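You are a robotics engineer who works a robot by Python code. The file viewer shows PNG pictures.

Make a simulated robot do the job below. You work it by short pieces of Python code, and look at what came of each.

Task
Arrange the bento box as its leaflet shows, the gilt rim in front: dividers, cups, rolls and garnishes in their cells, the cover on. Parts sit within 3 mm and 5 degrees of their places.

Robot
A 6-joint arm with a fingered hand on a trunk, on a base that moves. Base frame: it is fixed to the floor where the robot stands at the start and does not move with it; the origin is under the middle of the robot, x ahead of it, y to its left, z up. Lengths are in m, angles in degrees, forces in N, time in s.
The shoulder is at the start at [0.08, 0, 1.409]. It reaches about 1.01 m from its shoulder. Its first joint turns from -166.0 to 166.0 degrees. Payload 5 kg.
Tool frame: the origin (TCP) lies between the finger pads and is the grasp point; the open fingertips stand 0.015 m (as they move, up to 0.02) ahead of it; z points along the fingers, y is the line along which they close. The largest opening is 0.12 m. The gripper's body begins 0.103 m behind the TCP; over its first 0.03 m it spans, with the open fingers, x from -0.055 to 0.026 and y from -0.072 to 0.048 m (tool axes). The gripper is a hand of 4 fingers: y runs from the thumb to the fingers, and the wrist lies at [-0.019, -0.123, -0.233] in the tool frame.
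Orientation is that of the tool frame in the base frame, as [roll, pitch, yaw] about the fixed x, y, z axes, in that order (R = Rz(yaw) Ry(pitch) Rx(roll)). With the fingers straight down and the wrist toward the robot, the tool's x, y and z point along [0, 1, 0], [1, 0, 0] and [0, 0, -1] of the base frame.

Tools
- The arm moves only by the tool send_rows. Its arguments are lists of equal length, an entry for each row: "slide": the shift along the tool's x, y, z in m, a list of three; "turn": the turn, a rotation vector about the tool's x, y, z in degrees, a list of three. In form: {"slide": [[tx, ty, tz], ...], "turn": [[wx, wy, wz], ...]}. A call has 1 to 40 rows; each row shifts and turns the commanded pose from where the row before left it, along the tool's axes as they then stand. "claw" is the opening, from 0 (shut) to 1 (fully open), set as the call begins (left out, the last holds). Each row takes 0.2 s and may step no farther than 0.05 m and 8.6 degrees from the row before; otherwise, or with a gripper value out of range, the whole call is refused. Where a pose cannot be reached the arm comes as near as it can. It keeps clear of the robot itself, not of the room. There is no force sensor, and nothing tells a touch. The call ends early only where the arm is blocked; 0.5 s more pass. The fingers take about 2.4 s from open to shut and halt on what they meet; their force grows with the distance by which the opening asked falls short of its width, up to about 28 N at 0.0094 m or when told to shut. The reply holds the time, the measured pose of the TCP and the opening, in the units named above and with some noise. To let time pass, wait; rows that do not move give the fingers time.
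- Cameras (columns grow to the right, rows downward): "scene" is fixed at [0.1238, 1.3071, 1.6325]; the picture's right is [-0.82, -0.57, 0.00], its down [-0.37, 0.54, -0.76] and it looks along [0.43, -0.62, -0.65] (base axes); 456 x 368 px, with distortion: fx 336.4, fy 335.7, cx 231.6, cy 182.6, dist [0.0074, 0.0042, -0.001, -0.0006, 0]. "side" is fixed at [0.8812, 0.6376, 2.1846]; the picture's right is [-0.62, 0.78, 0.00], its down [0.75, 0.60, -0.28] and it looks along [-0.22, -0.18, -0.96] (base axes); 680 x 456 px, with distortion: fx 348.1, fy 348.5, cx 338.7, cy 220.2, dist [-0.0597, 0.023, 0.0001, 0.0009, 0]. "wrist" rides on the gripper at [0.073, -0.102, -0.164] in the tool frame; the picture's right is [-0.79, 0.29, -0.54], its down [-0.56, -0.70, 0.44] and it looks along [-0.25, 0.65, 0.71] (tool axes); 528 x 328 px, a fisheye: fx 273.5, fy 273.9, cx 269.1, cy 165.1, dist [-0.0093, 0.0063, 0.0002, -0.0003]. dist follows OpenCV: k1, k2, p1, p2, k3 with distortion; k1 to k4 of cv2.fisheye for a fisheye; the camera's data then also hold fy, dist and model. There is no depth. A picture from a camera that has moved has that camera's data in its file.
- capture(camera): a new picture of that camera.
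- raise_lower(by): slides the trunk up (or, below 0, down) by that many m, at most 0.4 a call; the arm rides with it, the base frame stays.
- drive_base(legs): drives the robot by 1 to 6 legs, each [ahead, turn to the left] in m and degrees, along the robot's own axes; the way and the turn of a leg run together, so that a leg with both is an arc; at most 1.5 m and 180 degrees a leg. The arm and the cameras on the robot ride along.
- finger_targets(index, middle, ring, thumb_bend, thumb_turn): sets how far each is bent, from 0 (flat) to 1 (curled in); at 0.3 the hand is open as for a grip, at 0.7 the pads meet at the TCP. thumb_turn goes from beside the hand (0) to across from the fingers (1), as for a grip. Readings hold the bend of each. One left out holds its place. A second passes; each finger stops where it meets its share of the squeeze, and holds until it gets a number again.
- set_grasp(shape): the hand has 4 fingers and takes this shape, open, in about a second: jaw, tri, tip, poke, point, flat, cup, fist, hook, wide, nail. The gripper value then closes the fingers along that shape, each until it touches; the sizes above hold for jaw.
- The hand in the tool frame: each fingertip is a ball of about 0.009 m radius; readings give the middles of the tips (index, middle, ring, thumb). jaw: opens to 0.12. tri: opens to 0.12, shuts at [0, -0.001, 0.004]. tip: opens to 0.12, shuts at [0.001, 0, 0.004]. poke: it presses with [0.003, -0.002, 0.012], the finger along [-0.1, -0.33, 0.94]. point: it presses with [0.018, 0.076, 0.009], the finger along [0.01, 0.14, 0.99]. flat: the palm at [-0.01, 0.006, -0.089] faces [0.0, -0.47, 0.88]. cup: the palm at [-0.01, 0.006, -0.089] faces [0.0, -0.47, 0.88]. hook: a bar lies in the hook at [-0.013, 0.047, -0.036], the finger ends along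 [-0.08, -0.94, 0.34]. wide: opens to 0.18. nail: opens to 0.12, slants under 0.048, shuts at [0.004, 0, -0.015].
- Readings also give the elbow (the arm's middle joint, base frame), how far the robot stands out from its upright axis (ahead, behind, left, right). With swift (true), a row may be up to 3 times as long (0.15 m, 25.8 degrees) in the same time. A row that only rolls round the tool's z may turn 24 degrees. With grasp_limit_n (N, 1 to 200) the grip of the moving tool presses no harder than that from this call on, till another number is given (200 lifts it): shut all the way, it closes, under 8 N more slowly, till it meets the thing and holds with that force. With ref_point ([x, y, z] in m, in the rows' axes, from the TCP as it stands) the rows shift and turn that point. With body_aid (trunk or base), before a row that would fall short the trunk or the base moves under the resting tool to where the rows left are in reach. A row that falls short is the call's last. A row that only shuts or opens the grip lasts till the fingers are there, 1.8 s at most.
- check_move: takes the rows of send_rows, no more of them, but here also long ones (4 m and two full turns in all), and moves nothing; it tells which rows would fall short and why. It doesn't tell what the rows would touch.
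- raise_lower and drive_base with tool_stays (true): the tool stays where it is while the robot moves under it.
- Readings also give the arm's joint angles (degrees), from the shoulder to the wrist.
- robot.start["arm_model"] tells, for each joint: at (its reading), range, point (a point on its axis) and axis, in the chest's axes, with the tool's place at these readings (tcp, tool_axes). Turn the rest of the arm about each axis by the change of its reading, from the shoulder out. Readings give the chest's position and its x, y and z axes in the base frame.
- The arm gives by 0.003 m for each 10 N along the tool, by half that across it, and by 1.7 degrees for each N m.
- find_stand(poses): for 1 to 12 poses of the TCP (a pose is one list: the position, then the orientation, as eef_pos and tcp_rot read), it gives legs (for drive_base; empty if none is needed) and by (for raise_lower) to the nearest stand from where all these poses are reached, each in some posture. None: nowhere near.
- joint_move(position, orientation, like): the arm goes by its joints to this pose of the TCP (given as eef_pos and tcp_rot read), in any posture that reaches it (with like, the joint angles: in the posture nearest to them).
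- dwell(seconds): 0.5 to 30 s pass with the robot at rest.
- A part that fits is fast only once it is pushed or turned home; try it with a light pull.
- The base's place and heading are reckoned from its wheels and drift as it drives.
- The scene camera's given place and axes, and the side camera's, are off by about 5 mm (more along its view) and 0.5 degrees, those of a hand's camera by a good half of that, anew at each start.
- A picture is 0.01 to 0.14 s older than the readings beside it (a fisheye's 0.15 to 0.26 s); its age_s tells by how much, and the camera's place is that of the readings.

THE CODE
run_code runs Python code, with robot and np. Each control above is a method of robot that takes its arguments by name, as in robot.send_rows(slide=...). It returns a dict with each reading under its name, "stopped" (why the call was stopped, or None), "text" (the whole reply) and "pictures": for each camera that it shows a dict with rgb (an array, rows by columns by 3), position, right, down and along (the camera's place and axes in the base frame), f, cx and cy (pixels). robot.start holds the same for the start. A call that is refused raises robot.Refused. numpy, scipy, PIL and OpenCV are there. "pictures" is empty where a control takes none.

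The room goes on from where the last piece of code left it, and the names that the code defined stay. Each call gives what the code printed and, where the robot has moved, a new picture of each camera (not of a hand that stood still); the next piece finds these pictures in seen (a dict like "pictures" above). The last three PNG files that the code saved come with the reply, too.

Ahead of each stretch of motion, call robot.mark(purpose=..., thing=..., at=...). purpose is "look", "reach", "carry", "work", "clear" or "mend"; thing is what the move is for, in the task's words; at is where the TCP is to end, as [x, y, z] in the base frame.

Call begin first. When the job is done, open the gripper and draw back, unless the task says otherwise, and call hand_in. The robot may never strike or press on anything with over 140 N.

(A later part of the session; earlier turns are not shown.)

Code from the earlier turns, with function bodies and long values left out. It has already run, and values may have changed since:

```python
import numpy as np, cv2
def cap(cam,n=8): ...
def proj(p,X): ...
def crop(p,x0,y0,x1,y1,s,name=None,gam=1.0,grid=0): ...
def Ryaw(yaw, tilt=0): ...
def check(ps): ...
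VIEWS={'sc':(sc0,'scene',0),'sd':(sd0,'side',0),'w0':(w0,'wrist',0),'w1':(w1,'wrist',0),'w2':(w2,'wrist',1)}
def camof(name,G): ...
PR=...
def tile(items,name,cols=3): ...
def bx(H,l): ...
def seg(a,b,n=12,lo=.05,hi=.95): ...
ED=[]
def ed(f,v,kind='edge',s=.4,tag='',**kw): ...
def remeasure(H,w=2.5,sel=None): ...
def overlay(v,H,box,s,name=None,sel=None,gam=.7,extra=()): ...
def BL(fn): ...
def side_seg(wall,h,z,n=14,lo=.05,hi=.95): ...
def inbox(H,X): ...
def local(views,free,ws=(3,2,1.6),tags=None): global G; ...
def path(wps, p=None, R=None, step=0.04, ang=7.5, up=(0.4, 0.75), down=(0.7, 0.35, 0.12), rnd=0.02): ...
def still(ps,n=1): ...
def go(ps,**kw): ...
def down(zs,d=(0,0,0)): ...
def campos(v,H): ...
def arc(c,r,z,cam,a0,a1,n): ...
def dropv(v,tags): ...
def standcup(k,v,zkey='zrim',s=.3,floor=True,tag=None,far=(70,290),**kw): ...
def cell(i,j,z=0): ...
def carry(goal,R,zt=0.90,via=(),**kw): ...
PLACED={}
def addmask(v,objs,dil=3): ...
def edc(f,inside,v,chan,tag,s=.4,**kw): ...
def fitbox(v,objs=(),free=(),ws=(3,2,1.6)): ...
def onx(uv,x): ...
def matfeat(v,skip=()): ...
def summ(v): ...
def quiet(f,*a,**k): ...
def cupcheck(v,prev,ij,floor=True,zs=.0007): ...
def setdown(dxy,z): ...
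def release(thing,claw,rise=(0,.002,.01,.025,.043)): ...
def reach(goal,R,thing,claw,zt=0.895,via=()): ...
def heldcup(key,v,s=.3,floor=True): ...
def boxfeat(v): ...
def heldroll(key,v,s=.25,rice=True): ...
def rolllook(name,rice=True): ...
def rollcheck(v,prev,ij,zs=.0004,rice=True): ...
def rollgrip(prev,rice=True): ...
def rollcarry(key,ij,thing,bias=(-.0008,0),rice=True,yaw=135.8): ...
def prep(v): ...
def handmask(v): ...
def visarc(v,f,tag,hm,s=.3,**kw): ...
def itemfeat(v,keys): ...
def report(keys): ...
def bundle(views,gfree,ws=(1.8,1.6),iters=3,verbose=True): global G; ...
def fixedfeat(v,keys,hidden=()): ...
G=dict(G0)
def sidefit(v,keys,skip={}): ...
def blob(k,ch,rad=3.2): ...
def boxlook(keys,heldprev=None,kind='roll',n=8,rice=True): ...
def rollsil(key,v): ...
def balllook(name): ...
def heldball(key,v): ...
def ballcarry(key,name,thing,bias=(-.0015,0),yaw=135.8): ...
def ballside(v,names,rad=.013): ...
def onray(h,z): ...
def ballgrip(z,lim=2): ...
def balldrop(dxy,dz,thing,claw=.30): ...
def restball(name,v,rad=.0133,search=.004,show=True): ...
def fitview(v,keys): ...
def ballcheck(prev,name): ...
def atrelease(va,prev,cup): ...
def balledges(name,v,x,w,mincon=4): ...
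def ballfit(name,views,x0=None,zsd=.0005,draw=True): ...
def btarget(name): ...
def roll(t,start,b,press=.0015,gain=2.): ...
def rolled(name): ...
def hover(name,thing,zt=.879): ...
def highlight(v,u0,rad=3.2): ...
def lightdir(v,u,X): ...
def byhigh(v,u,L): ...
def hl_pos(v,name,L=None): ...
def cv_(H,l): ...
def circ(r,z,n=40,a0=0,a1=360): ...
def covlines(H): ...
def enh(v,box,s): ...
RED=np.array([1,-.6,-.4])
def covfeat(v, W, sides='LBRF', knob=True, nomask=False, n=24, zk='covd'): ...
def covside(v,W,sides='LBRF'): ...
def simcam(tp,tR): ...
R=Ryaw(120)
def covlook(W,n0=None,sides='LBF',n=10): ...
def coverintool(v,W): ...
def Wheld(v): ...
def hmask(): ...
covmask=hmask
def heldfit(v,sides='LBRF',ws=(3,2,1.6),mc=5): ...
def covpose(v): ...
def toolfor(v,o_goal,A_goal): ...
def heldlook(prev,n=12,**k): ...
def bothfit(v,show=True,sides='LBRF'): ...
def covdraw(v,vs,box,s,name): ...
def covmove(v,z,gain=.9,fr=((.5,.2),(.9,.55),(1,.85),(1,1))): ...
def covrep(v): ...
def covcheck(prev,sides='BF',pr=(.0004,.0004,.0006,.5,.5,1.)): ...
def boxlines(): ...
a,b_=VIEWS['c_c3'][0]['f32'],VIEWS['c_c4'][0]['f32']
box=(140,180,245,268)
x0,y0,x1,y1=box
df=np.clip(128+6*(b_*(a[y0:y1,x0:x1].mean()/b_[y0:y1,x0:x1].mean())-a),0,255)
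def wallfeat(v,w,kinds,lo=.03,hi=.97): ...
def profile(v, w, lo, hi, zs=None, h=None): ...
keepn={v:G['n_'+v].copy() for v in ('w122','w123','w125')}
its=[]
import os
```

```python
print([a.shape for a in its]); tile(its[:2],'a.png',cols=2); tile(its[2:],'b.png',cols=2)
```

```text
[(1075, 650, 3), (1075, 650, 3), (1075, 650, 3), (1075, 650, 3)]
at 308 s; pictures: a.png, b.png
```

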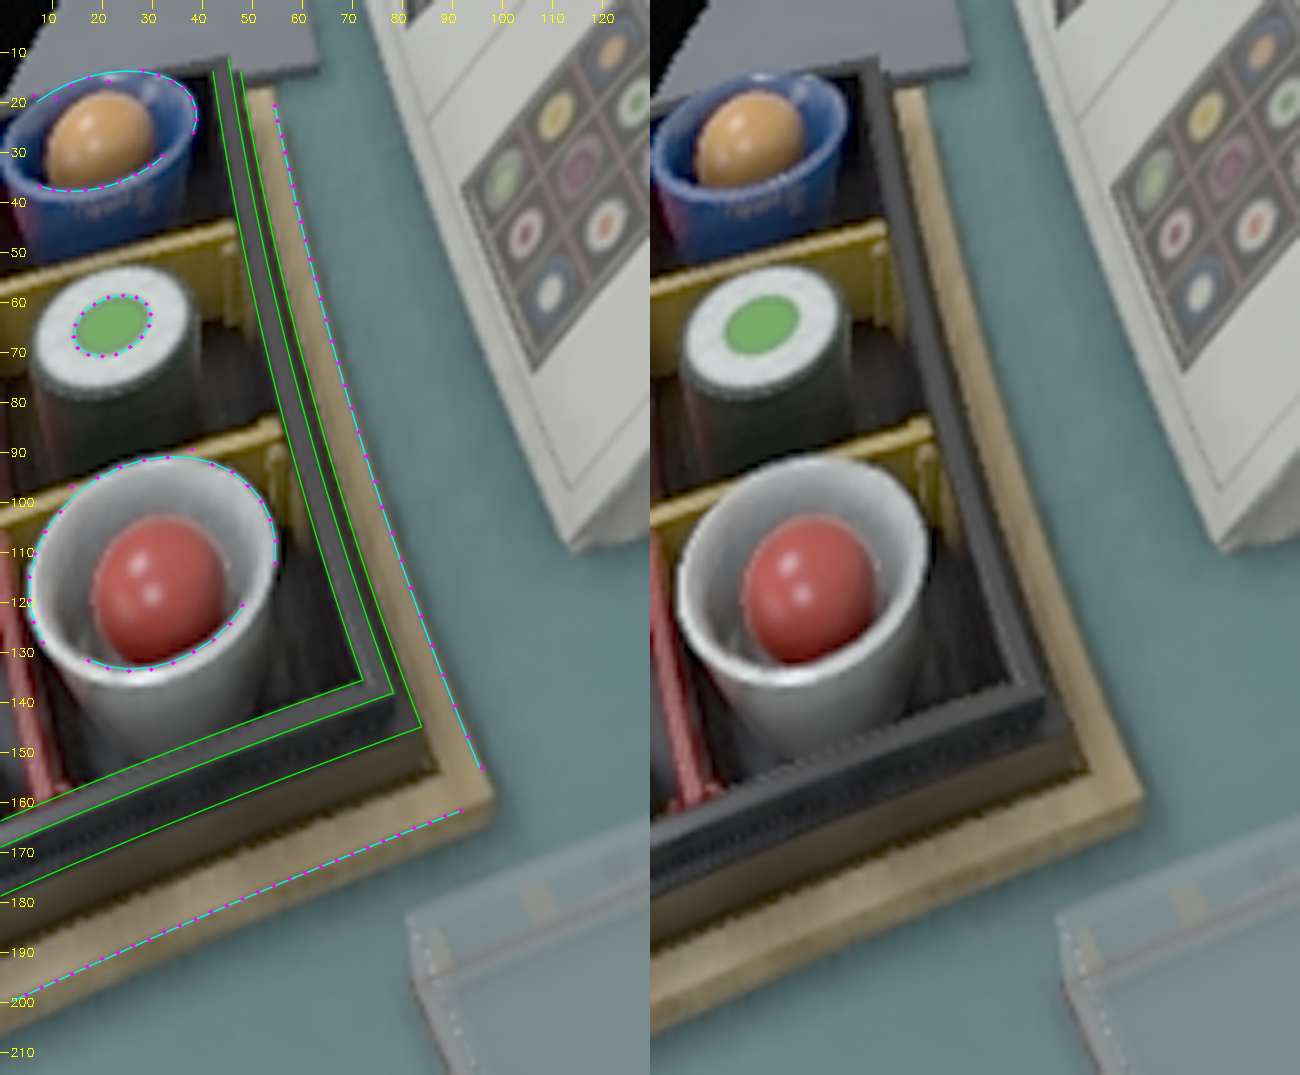

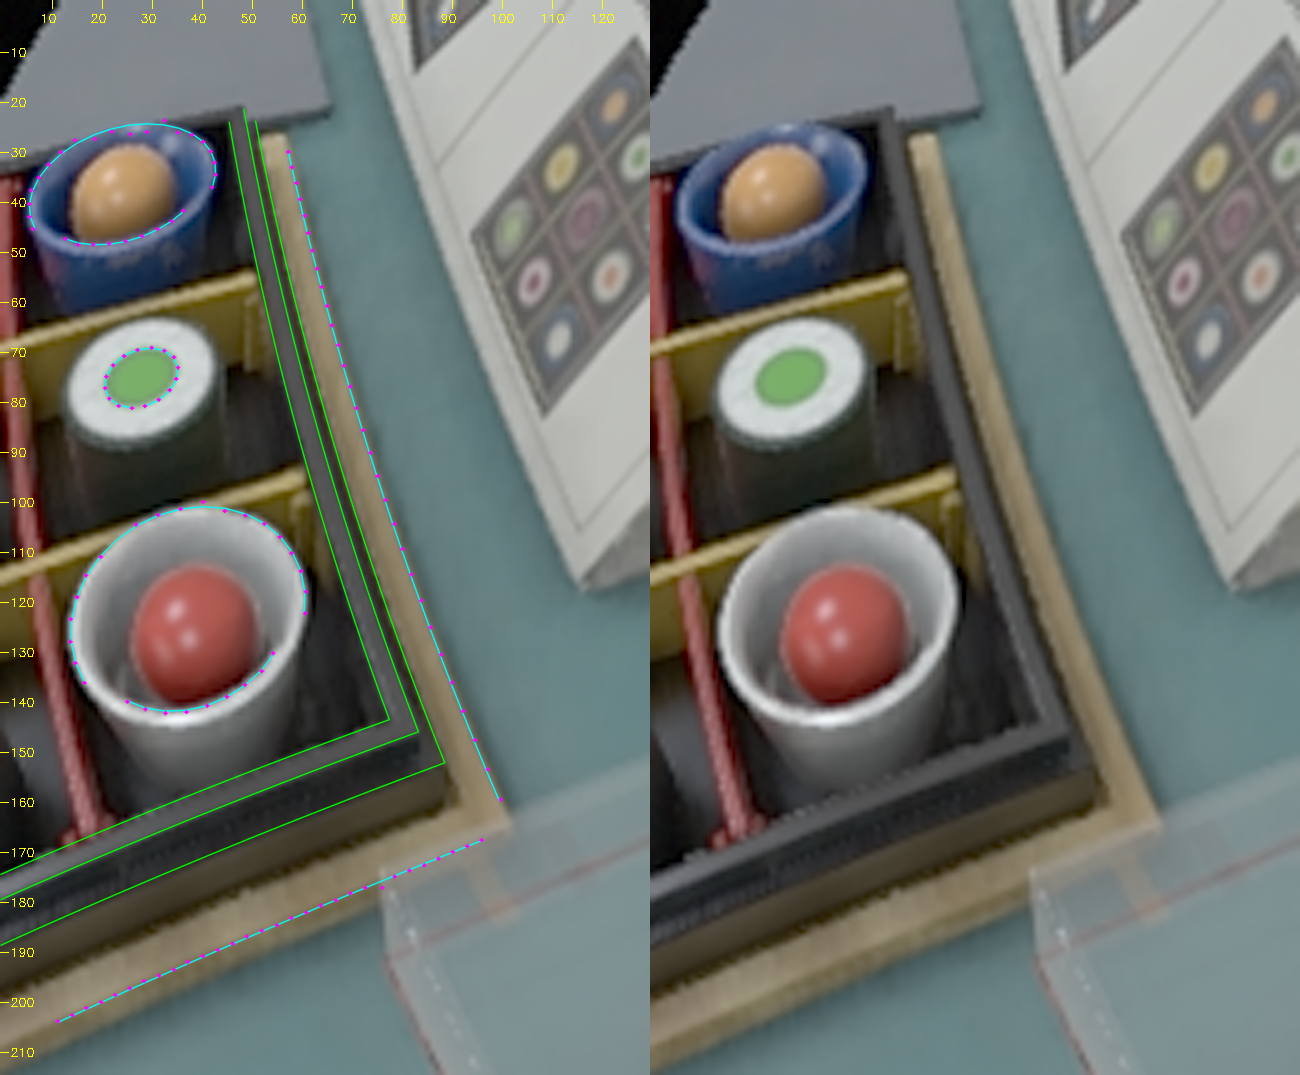

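```python
zs=np.arange(.846,.806,-.001)
for v in ('w122','w125'):
    P=profile(v,'R',.06,.4,zs,[.0978]*len(zs)); c=inbox(G,campos(v,G)); print(v,'slope dz per dh',((c[2]-.83)/(-c[1]-.1)).round(2))
    print([(round(z*1000),tuple(np.round(p).astype(int).tolist())) for z,p in zip(zs,P)])
```

```text
w122 slope dz per dh 1.75
[(846, (20, 15, 16)), (845, (21, 16, 16)), (844, (21, 15, 15)), (843, (20, 14, 14)), (842, (24, 20, 20)), (841, (29, 26, 26)), (840, (32, 30, 31)), (839, (35, 35, 36)), (838, (37, 37, 38)), (837, (37, 38, 39)), (836, (36, 36, 38)), (835, (28, 29, 30)), (834, (17, 18, 19)), (833, (10, 11, 11)), (832, (8, 9, 9)), (831, (8, 9, 9)), (830, (7, 8, 8)), (829, (6, 7, 7)), (828, (6, 7, 7)), (827, (6, 7, 7)), (826, (6, 7, 8)), (825, (7, 8, 9)), (824, (9, 9, 10)), (823, (11, 11, 12)), (822, (12, 11, 12)), (821, (11, 11, 11)), (820, (11, 10, 9)), (819, (14, 13, 10)), (818, (20, 18, 13)), (817, (24, 21, 15)), (816, (24, 21, 14)), (815, (24, 20, 13)), (814, (23, 19, 12)), (813, (22, 19, 12)), (812, (22, 18, 11)), (811, (21, 17, 10)), (810, (20, 16, 10)), (809, (19, 16, 9)), (808, (19, 15, 9)), (807, (18, 14, 8))]
w125 slope dz per dh 1.87
[(846, (19, 14, 14)), (845, (19, 13, 13)), (844, (20, 14, 14)), (843, (23, 18, 18)), (842, (28, 24, 24)), (841, (31, 29, 29)), (840, (35, 34, 35)), (839, (38, 37, 39)), (838, (38, 39, 40)), (837, (39, 39, 40)), (836, (36, 37, 38)), (835, (28, 29, 29)), (834, (17, 18, 18)), (833, (10, 10, 11)), (832, (8, 8, 9)), (831, (8, 8, 8)), (830, (7, 8, 8)), (829, (6, 7, 7)), (828, (6, 6, 7)), (827, (6, 7, 7)), (826, (7, 8, 8)), (825, (8, 9, 10)), (824, (9, 10, 11)), (823, (10, 10, 11)), (822, (11, 11, 11)), (821, (11, 11, 10)), (820, (11, 10, 9)), (819, (14, 12, 9)), (818, (19, 17, 13)), (817, (24, 21, 16)), (816, (27, 23, 16)), (815, (26,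 22, 15)), (814, (25, 21, 13)), (813, (24, 20, 12)), (812, (24, 19, 12)), (811, (23, 19, 11)), (810, (22, 18, 11)), (809, (22, 18, 10)), (808, (21, 17, 10)), (807, (20, 16, 9))]
at 308 s; pictures: none, as the robot has not moved
```

```python
for v_,n_ in keepn.items(): G['n_'+v_]=n_
sc0=G['scene'].copy(); scP=PR.get('scene')
def scenebox(v,items=('R_pink','R_yellow','R_salmon','R_green')):
    ED[:]=[e for e in ED if e['v']!=v]; cam=campos(v,G)
    for k in items:
        ed(lambda H,k=k:arc(H[k],H['rfill'],H['zroll'],cam,0,340,16),v,tag=k,s=.15,mincon=6,nomask=True)
    for k in ('R_salmon','R_green'):
        if k in items: ed(lambda H,k=k:arc(H[k],.0166,H['zroll'],cam,0,340,16),v,tag=k+'o',s=.15,mincon=6,nomask=True)
    ed(BL(lambda H:seg([-H['gilt'][0],H['gilt'][1],H['gilt'][2]],[-H['gilt'][0],-H['gilt'][1],H['gilt'][2]],24)),v,'ridge',tag='gilt',s=.2,chan=np.array([.6,.5,-.3]),mincon=5,nomask=True)
scenebox('c_c0'); PR['scene']=(sc0,np.array([.002]*3+[.1]*3))
local(['c_c0'],['scene'],ws=(1.3,1.,1.))
c0=dict(G); c0['scene']=sc0
X=bx(G,[[0,0,.84],[-.1,.1,.83],[.1,-.1,.83]]); print('image shift',proj(camof('c_c0',G),X)-proj(camof('c_c0',c0),X))
overlay('c_c0',G,(140,180,245,268),12,'a.png',extra=[bx(G,side_seg(w,h,z,lo=0,hi=1,n=30)) for w in 'LF' for h,z in ((.1121,.8113),(.1121,.8016))]+[bx(G,side_seg(w,.0978,.8345,lo=0,hi=1,n=30)) for w in 'BR'],gam=.55);
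```

```text
resid [('R_pink', 16, -0.0), ('R_yellow', 16, 0.26), ('R_salmon', 16, -0.05), ('R_green', 16, -0.06), ('R_salmono', 16, 0.01), ('R_greeno', 16, -0.02), ('gilt', 24, 0.02)]
scene [ 0.0015 -0.0031  0.0014  0.2979 -0.1667  0.1214] sd [0.001  0.0012 0.0013 0.0664 0.066  0.0568]
image shift [[0.1989 0.0292]
 [0.2533 0.0835]
 [0.1468 0.0026]]
at 308 s; pictures: a.png
```

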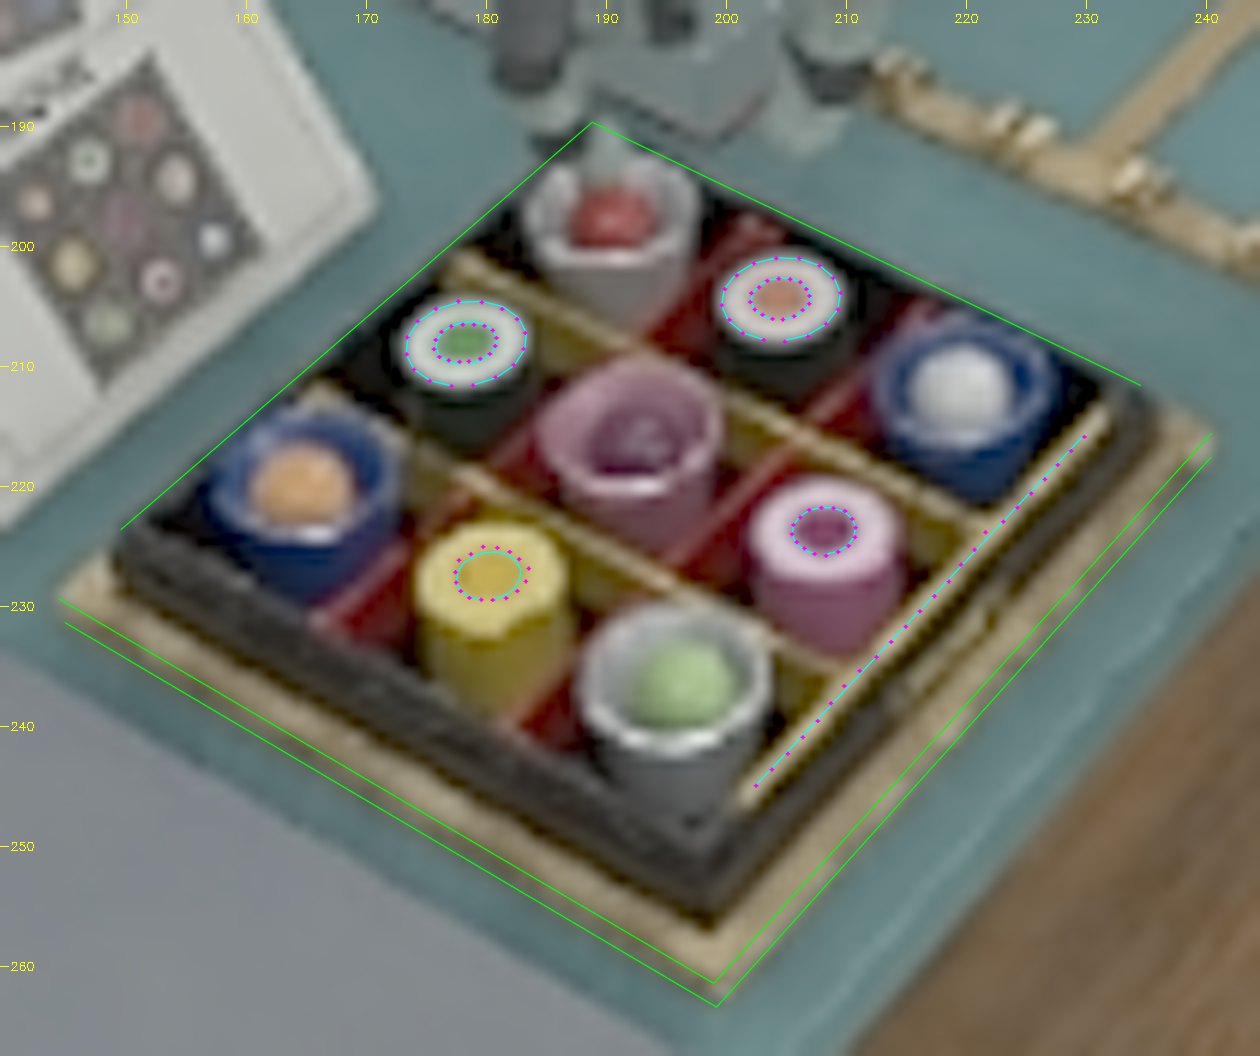

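```python
print('scene shift in c_c2/c_c4 by the rolls')
for v in ('c_c2','c_c4'):
    scenebox(v,('R_pink','R_yellow','R_salmon','R_green') if v=='c_c2' else ('R_pink',)); remeasure(G,1.,[e for e in ED if e['v']==v]); summ(v)
def prof2(v,w,h,zs,lo=.1,hi=.9): 
    c=camof(v,G); return np.array([cv2.remap(c['f32'],*[proj(c,bx(G,side_seg(w,h,z,n=200,lo=lo,hi=hi)))[:,k][None].astype(np.float32) for k in (0,1)],cv2.INTER_CUBIC)[0].mean(0) for z in zs])
import matplotlib; matplotlib.use('Agg'); import matplotlib.pyplot as plt
zs=np.arange(.80,.87,.0005); fig,ax=plt.subplots(2,2,figsize=(14,9))
for j,w in enumerate('LF'):
    for v in ('c_c0','c_c2','c_c3','c_c4'):
        P=prof2(v,w,.102,zs); ax[0,j].plot(zs*1000,P@RED,label=v); ax[1,j].plot(zs*1000,P.mean(1),label=v)
        if v!='c_c0':
            y=(P-prof2('c_c0',w,.102,zs))@RED; print(w,v,'peak of added redness at z',zs[np.argmax(y)].round(4))
    for a in ax[:,j]: a.grid(); a.legend(); a.set_title(w)
fig.savefig('a.png',dpi=90)
o,A=covpose('w127'); print('w127 predicted red line z: L',Wheld('w127')(G,side_seg('L',.1019,.0012)).mean(0),'F',Wheld('w127')(G,side_seg('F',.1019,.0012)).mean(0))
```

```text
scene shift in c_c2/c_c4 by the rolls
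{'R_pink': (16, 0.07), 'R_yellow': (16, 0.37), 'R_salmon': (14, 0.45), 'R_green': (16, 0.14), 'R_salmono': (12, 0.14), 'R_greeno': (16, 0.14), 'gilt': (24, 0.2)}
{'R_pink': (16, 0.08), 'gilt': (24, 0.14)}
Traceback (most recent call last):
  File "code192", line 6, in <module>
    import matplotlib; matplotlib.use('Agg'); import matplotlib.pyplot as plt
    ^^^^^^^^^^^^^^^^^
ModuleNotFoundError: No module named 'matplotlib'
at 308 s; pictures: none, as the robot has not moved
```

```python
def plot(x,ys,labels,W=800,H=420,title=''):
    a=np.full((H,W,3),255,np.uint8); lo=min(y.min() for y in ys); hi=max(y.max() for y in ys); cols=[(0,0,0),(220,0,0),(0,150,0),(0,0,230),(200,0,200)]
    X=lambda x_:(40+(x_-x[0])/(x[-1]-x[0])*(W-60)); Y=lambda y:(H-30-(y-lo)/(hi-lo)*(H-60))
    for t in range(int(np.ceil(x[0]/5))*5,int(x[-1])+1,5): cv2.line(a,(int(X(t)),20),(int(X(t)),H-30),(215,215,215),1); cv2.putText(a,str(t),(int(X(t))-14,H-12),0,.42,(0,0,0),1)
    for i,(y,l) in enumerate(zip(ys,labels)): cv2.polylines(a,[np.int32(np.c_[X(x),Y(y)])],False,cols[i],1,cv2.LINE_AA); cv2.putText(a,l,(W-130,40+16*i),0,.5,cols[i],1)
    cv2.putText(a,'%s  [%.0f..%.0f]'%(title,lo,hi),(40,14),0,.5,(0,0,0),1); return a
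zs=np.arange(.80,.865,.0005); its=[]; VS=('c_c0','c_c2','c_c3','c_c4')
for w in 'LF':
    Ps=[prof2(v,w,.102,zs) for v in VS]
    its+=[plot(zs*1000,[P@RED for P in Ps],VS,title=w+' redness'),plot(zs*1000,[P.mean(1) for P in Ps],VS,title=w+' grey')]
tile(its,'a.png',cols=2)
print('w127 predicted red line: L',inbox(G,Wheld('w127')(G,side_seg('L',.1019,.0012)).mean(0)),'F',inbox(G,Wheld('w127')(G,side_seg('F',.1019,.0012)).mean(0)))
print(inbox(G,campos('c_c4',G)))
```

```text
w127 predicted red line: L [-0.002   0.101   0.8492] F [-0.1049  0.0001  0.8492]
[-0.5316  0.5517  1.6339]
at 308 s; pictures: a.png
```

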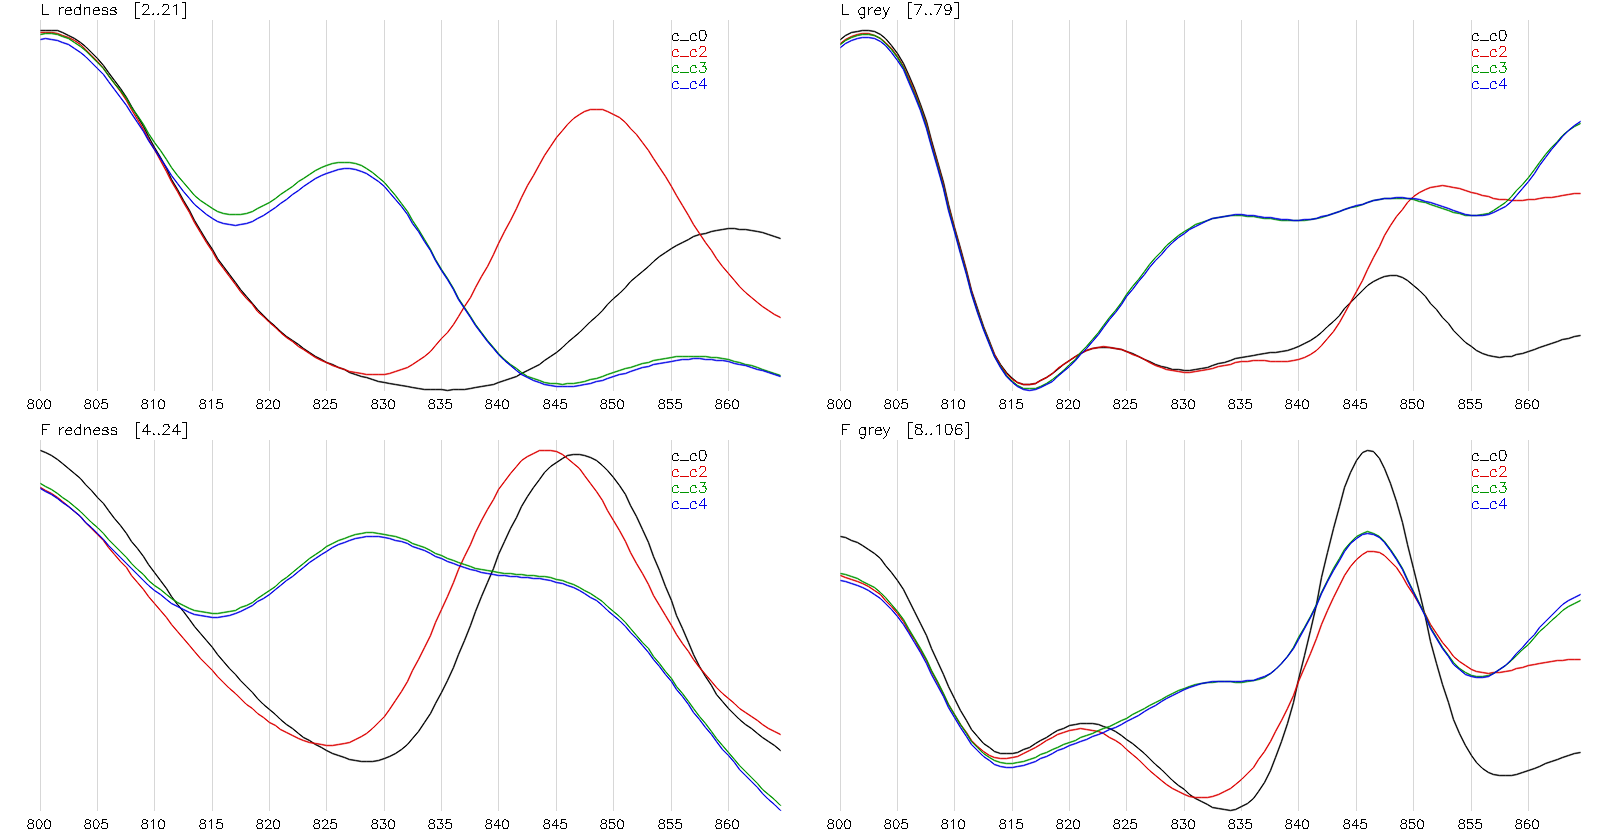

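```python
def prof3(v,w,zs,h=.102,lo=.1,hi=.9): return prof2(v,w,h,zs,lo,hi)
zs=np.arange(.825,.875,.00025); its=[]
def peak(y,zs,lo,hi):
    m=(zs>lo)&(zs<hi); j=np.flatnonzero(m)[np.argmax(y[m])]; k=slice(max(j-12,0),j+13); p=np.polyfit(zs[k]-zs[j],y[k],2); return zs[j]-p[1]/2/p[0]
cam=inbox(G,campos('c_c2',G))
for w,lo,hi in (('B',.08,.3),('B',.72,.95),('R',.6,.92),('L',.1,.45),('L',.55,.9),('F',.1,.45),('F',.55,.9)):
    P=prof3('c_c2',w,zs,lo=lo,hi=hi); P0=prof3('c_c0',w,zs,lo=lo,hi=hi)
    its.append(plot(zs*1000,[P0@RED,P@RED,(P-.55*P0)@RED],['bare','hover','diff'],W=600,H=300,title=w+' %.2f'%lo))
    print(w,lo,'peak',peak(P@RED,zs,.835,.862).round(4),'diff',peak((P-.55*P0)@RED,zs,.835,.862).round(4))
tile(its,'a.png',cols=3)
zs=np.arange(.81,.85,.00025)
for w,lo,hi in (('L',.1,.45),('L',.55,.9),('F',.1,.45),('F',.55,.9)):
    P=prof3('c_c4',w,zs,lo=lo,hi=hi); P0=prof3('c_c0',w,zs,lo=lo,hi=hi); print('now',w,lo,[peak((P-k*P0)@RED,zs,.82,.836).round(4) for k in (.55,1)])
```

```text
B 0.08 peak 0.8465 diff 0.8463
B 0.72 peak 0.8454 diff 0.846
R 0.6 peak 0.8476 diff 0.8479
L 0.1 peak 0.8479 diff 0.8463
L 0.55 peak 0.849 diff 0.8487
F 0.1 peak 0.8433 diff 0.8412
F 0.55 peak 0.8451 diff 0.8419
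now L 0.1 [np.float64(0.827), np.float64(0.8274)]
now L 0.55 [np.float64(0.8279), np.float64(0.8284)]
now F 0.1 [np.float64(0.8293), np.float64(0.8288)]
now F 0.55 [np.float64(0.8284), np.float64(0.8282)]
at 308 s; pictures: a.png
```

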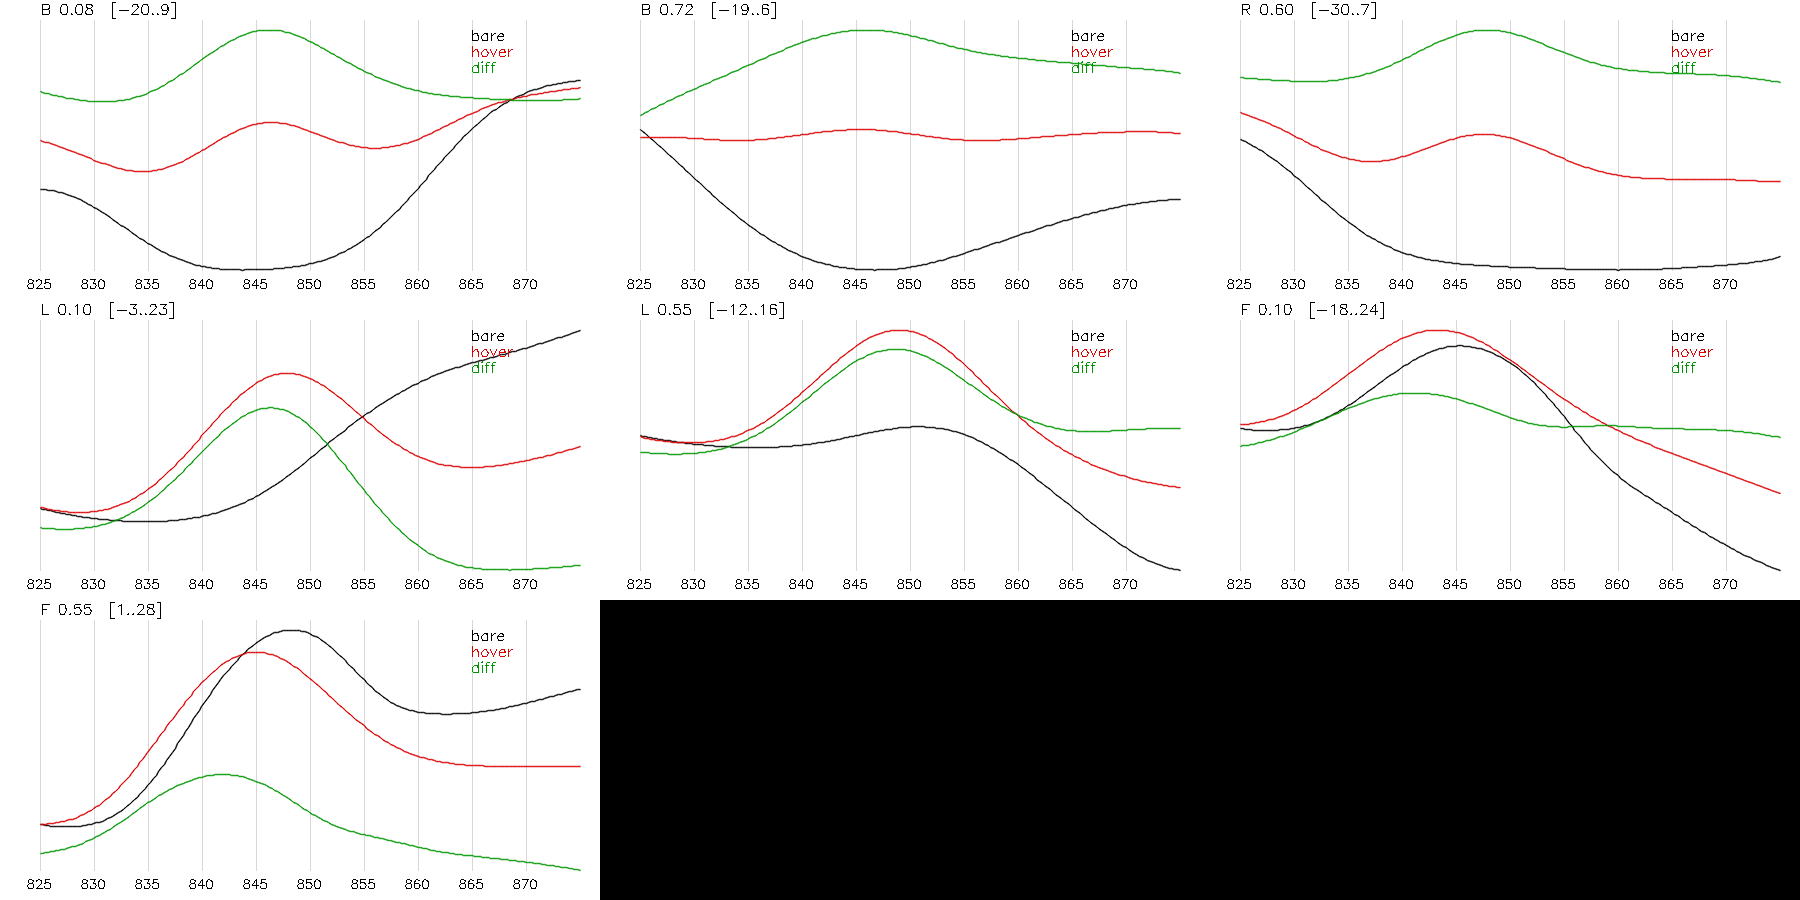

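```python
crop(VIEWS['w131'][0],170,0,330,130,8,'a.png'); crop(VIEWS['c_c4'][0],0,115,180,290,7,'b.png');
```

```text
at 308 s; pictures: a.png, b.png
```

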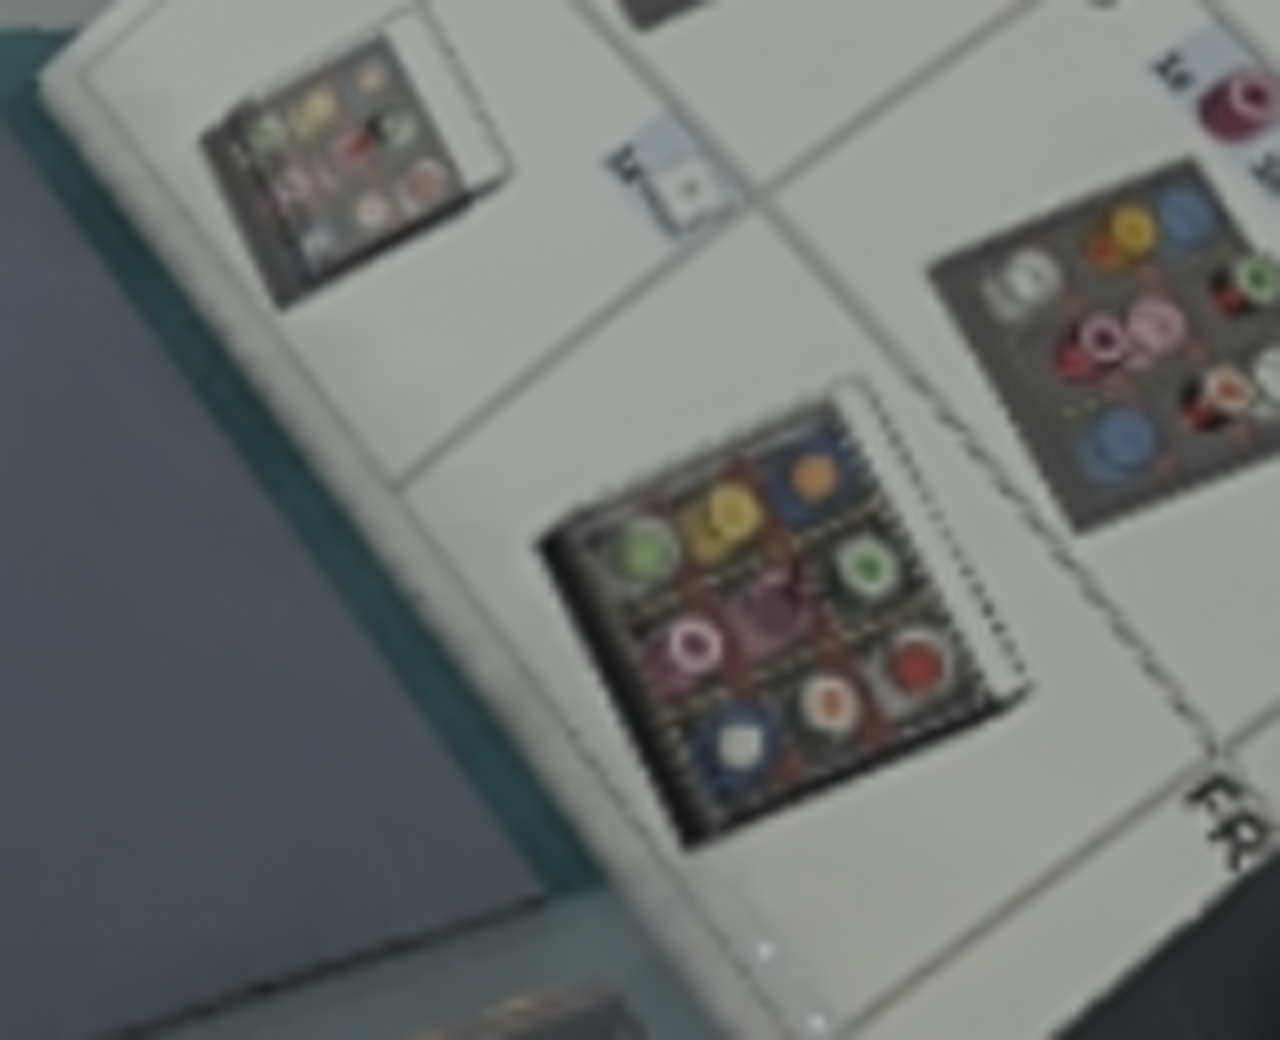

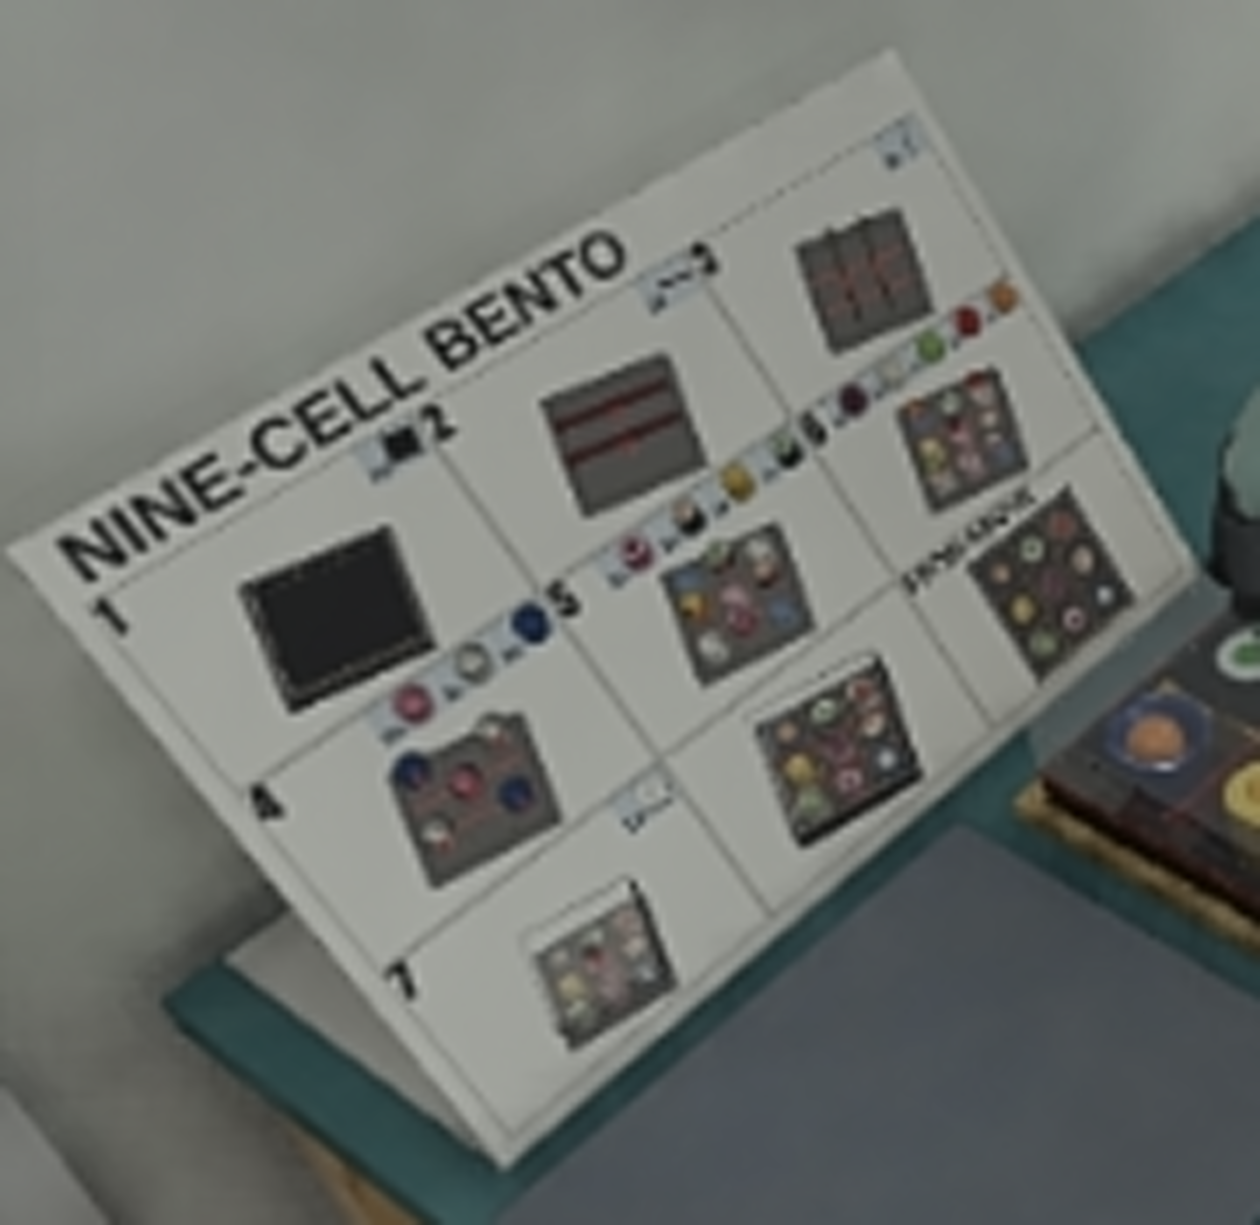

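```python
go(still(down([.0014,.003,.0042])),grasp_limit_n=26)
v=covcheck('w131',sides='F',pr=(.0006,.0006,.001,.5,.5,1.))
VIEWS['c_c5']=(cap('scene',32),'scene',0)
def nowz(vs):
    zs=np.arange(.81,.85,.00025)
    for w,lo,hi in (('L',.1,.45),('L',.55,.9),('F',.1,.45),('F',.55,.9)):
        P=prof3(vs,w,zs,lo=lo,hi=hi); P0=prof3('c_c0',w,zs,lo=lo,hi=hi); print(vs,w,lo,[float(peak((P-k*P0)@RED,zs,.82,.836).round(4)) for k in (.55,1)])
nowz('c_c5')
```

```text
stopped: None {'time': 308.7, 'eef_pos': [0.6701, 0.7559, 0.8868], 'tcp_rot': [178.1, 0.3, 118.4], 'finger_gap': 0.0142, 'fingertips': [[0.0126, 0.0136, 0.005], [-0.0123, 0.0144, 0.0045], [-0.033, -0.005, -0.077], [-0.0003, -0.019, 0.0033]], 'joint angles': [-88.9, 11.2, 0.0, 125.0, -15.2, -99.6, 16.4], 'chest position': [0.2685, 0.4229, 1.2888]}
  cmd [0.6711 0.755  0.8755] err mm [-1.   0.9 11.3] deg [ 0.38 -0.47  0.03]
w132 cam-derived tool [0.6706 0.755  0.8851] minus cmd mm [-0.5  0.1  9.6] deg [ 0.34 -0.43  0.22]
{'pB': (3, 0.09), 'pF': (6, 0.04), 'pL': (13, 0.12), 'pR': (9, 0.23), 'gilt': (26, 0.2), 'boardF': (8, 0.21), 'P_silverA': (29, 0.33), 'P_pink': (19, 0.37), 'P_blue1': (23, 0.6), 'R_pink': (16, 0.17), 'R_yellow': (16, 0.21), 'R_salmon': (16, 0.23)}
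n [ 0.0017  0.0004  0.0005 -0.0349  0.2175  0.0174] tool minus cmd [ 1.1  0.5 10.1]
resid [('covF', 18, -0.0), ('kNb', 5, -0.1), ('kNt', 5, 0.08)]
hc_w132 [-0.0013 -0.0005  0.0026 -0.4253  1.8965  1.6219] sd [0.0003 0.0002 0.0006 0.4881 0.3576 0.1177]
cover bottom centre in box frame mm [-1.12  0.7 ] above step 3.2 rot [ 0.25  0.14 -0.13]
c_c5 L 0.1 [0.827, 0.8275]
c_c5 L 0.55 [0.8279, 0.8284]
c_c5 F 0.1 [0.8291, 0.8286]
c_c5 F 0.55 [0.8285, 0.8282]
at 309 s; pictures: scene, wrist, side, o.png
```

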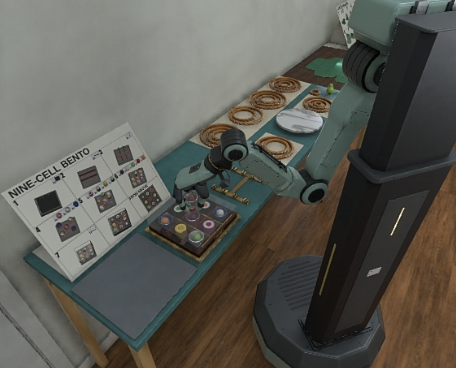

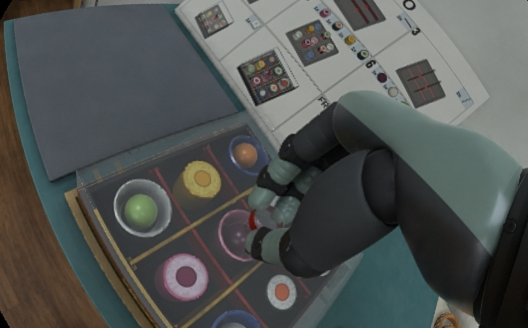

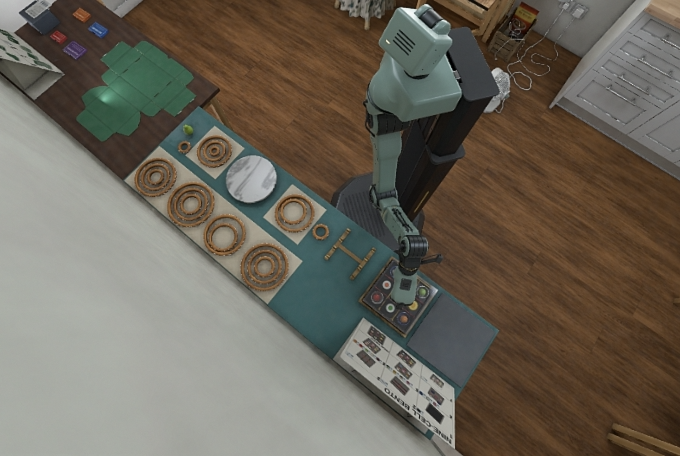

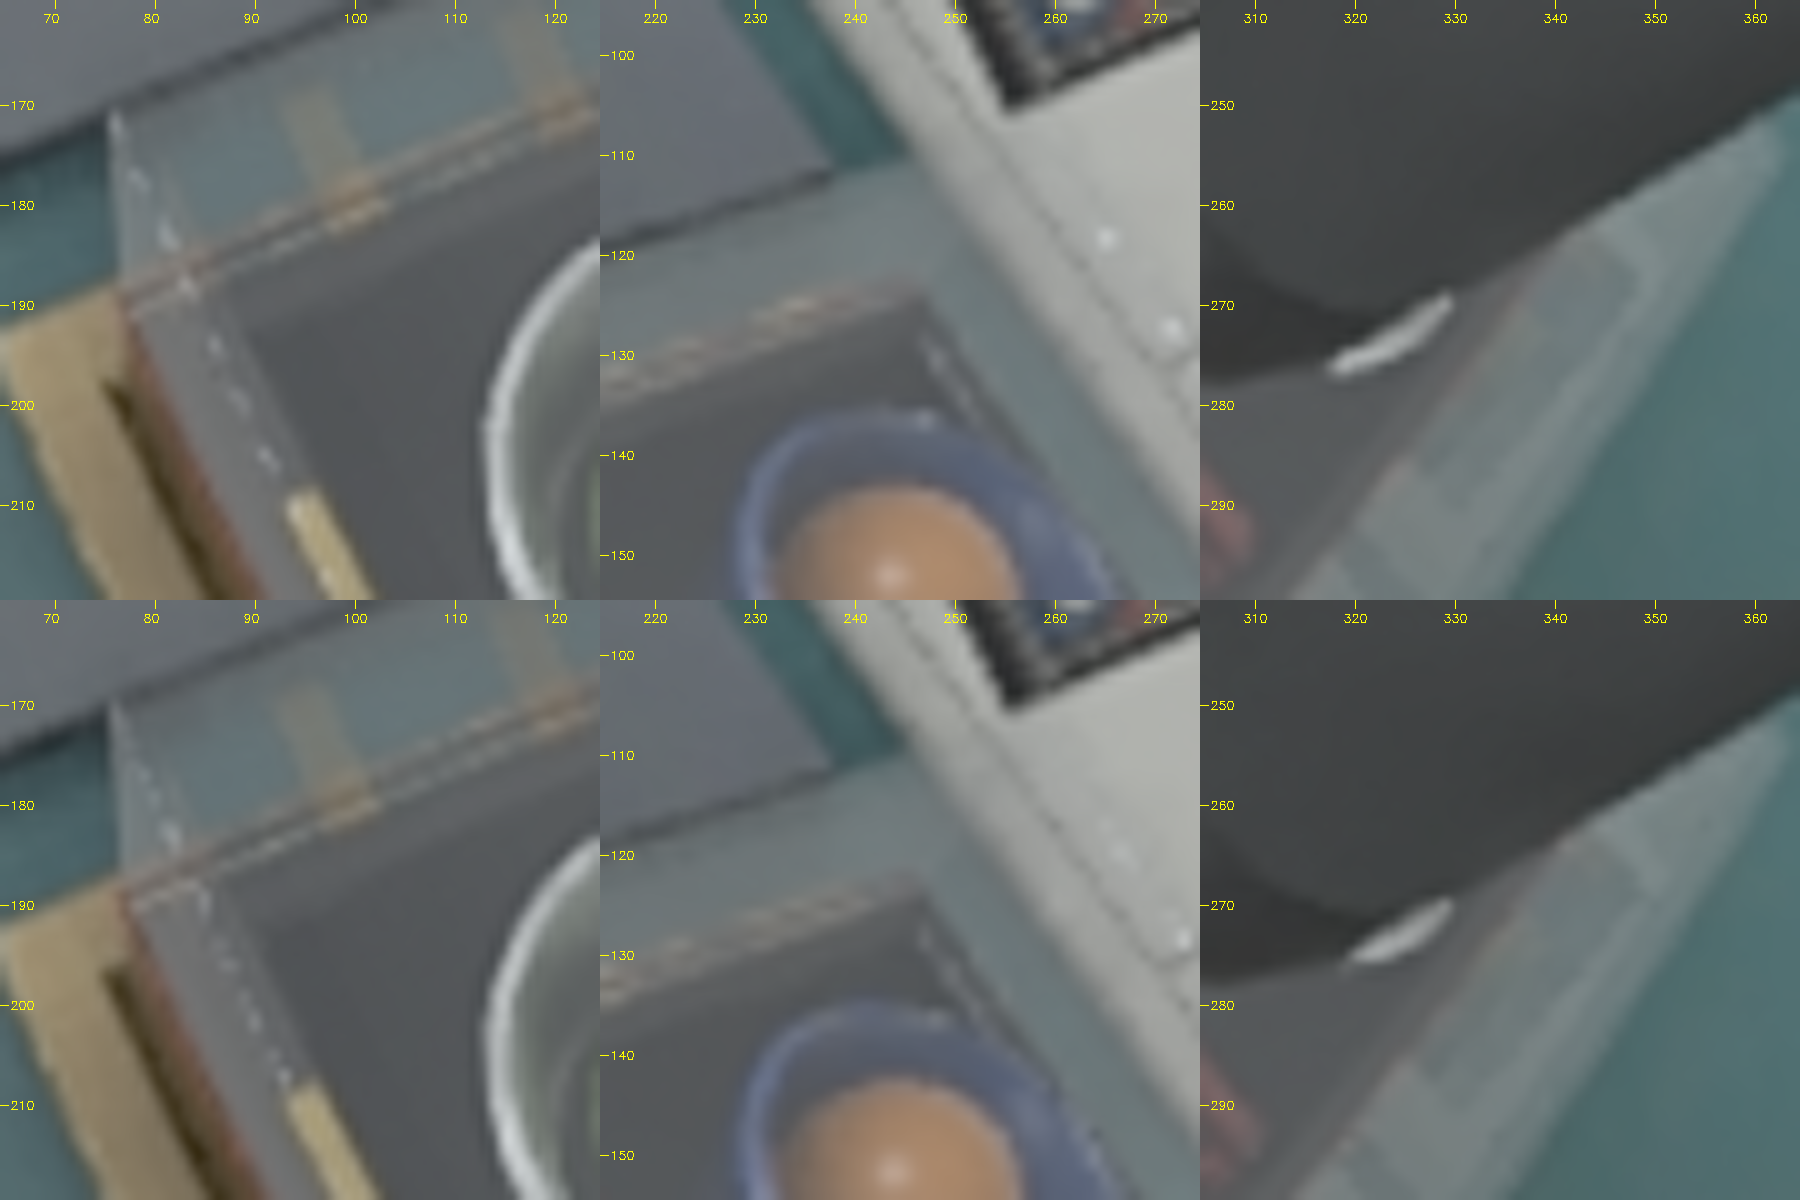

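```python
robot.mark(purpose='clear',thing='cover',at=[.69,.54,.925])
go(down([-.0025,-.006,-.009,-.0103]))
ps=down([0,-.002,-.009,-.021,-.033])
go(ps,claw=.36)
Rf=Ryaw(128)
ps=path([(np.array([.675,.72,.927]),R),(np.array([.70,.53,.925]),Rf)],step=.04,rnd=.02,up=(.4,.75),down=(.7,.4,.15))
print(check(still(ps))); go(still(ps),claw=1.)
```

```text
stopped: None {'time': 309.6, 'eef_pos': [0.6703, 0.7543, 0.8871], 'tcp_rot': [178.8, 0.5, 118.5], 'finger_gap': 0.0138, 'fingertips': [[0.0126, 0.0136, 0.005], [-0.0123, 0.0144, 0.0045], [-0.033, -0.005, -0.077], [-0.0003, -0.019, 0.0033]], 'joint angles': [-88.8, 11.6, 0.0, 125.1, -15.2, -100.6, 16.0], 'chest position': [0.2703, 0.424, 1.2877]}
  cmd [0.6711 0.755  0.8858] err mm [-0.8 -0.7  1.3] deg [-0.13  0.05  0.12]
stopped: None {'time': 312.0, 'eef_pos': [0.6714, 0.7531, 0.92], 'tcp_rot': [178.7, 0.5, 118.5], 'finger_gap': 0.0444, 'fingertips': [[0.0107, 0.0309, 0.004], [-0.0109, 0.0304, 0.004], [-0.0331, -0.0076, -0.0662], [0.0001, -0.032, 0.0022]], 'joint angles': [-88.9, 14.9, 0.0, 127.4, -15.6, -106.0, 14.5], 'chest position': [0.2704, 0.424, 1.2878]}
  cmd [0.6711 0.755  0.9188] err mm [ 0.3 -1.9  1.2] deg [-0.08 -0.03  0.12]
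every row is in reach
stopped: None {'time': 314.2, 'eef_pos': [0.7009, 0.5294, 0.9248], 'tcp_rot': [-179.9, -0.2, 128.2], 'finger_gap': 0.1135, 'fingertips': [[0.0115, 0.0696, 0.0041], [-0.0115, 0.0692, 0.0048], [-0.0331, -0.0076, -0.0662], [-0.0002, -0.0705, 0.0017]], 'joint angles': [-48.9, 5.8, 0.0, 143.1, 16.8, -113.9, -14.0], 'chest position': [0.2706, 0.424, 1.2879]}
  cmd [0.7   0.53  0.925] err mm [ 0.9 -0.6 -0.2] deg [0.1 0.2 0.2]
at 314 s; pictures: scene, wrist, side
```

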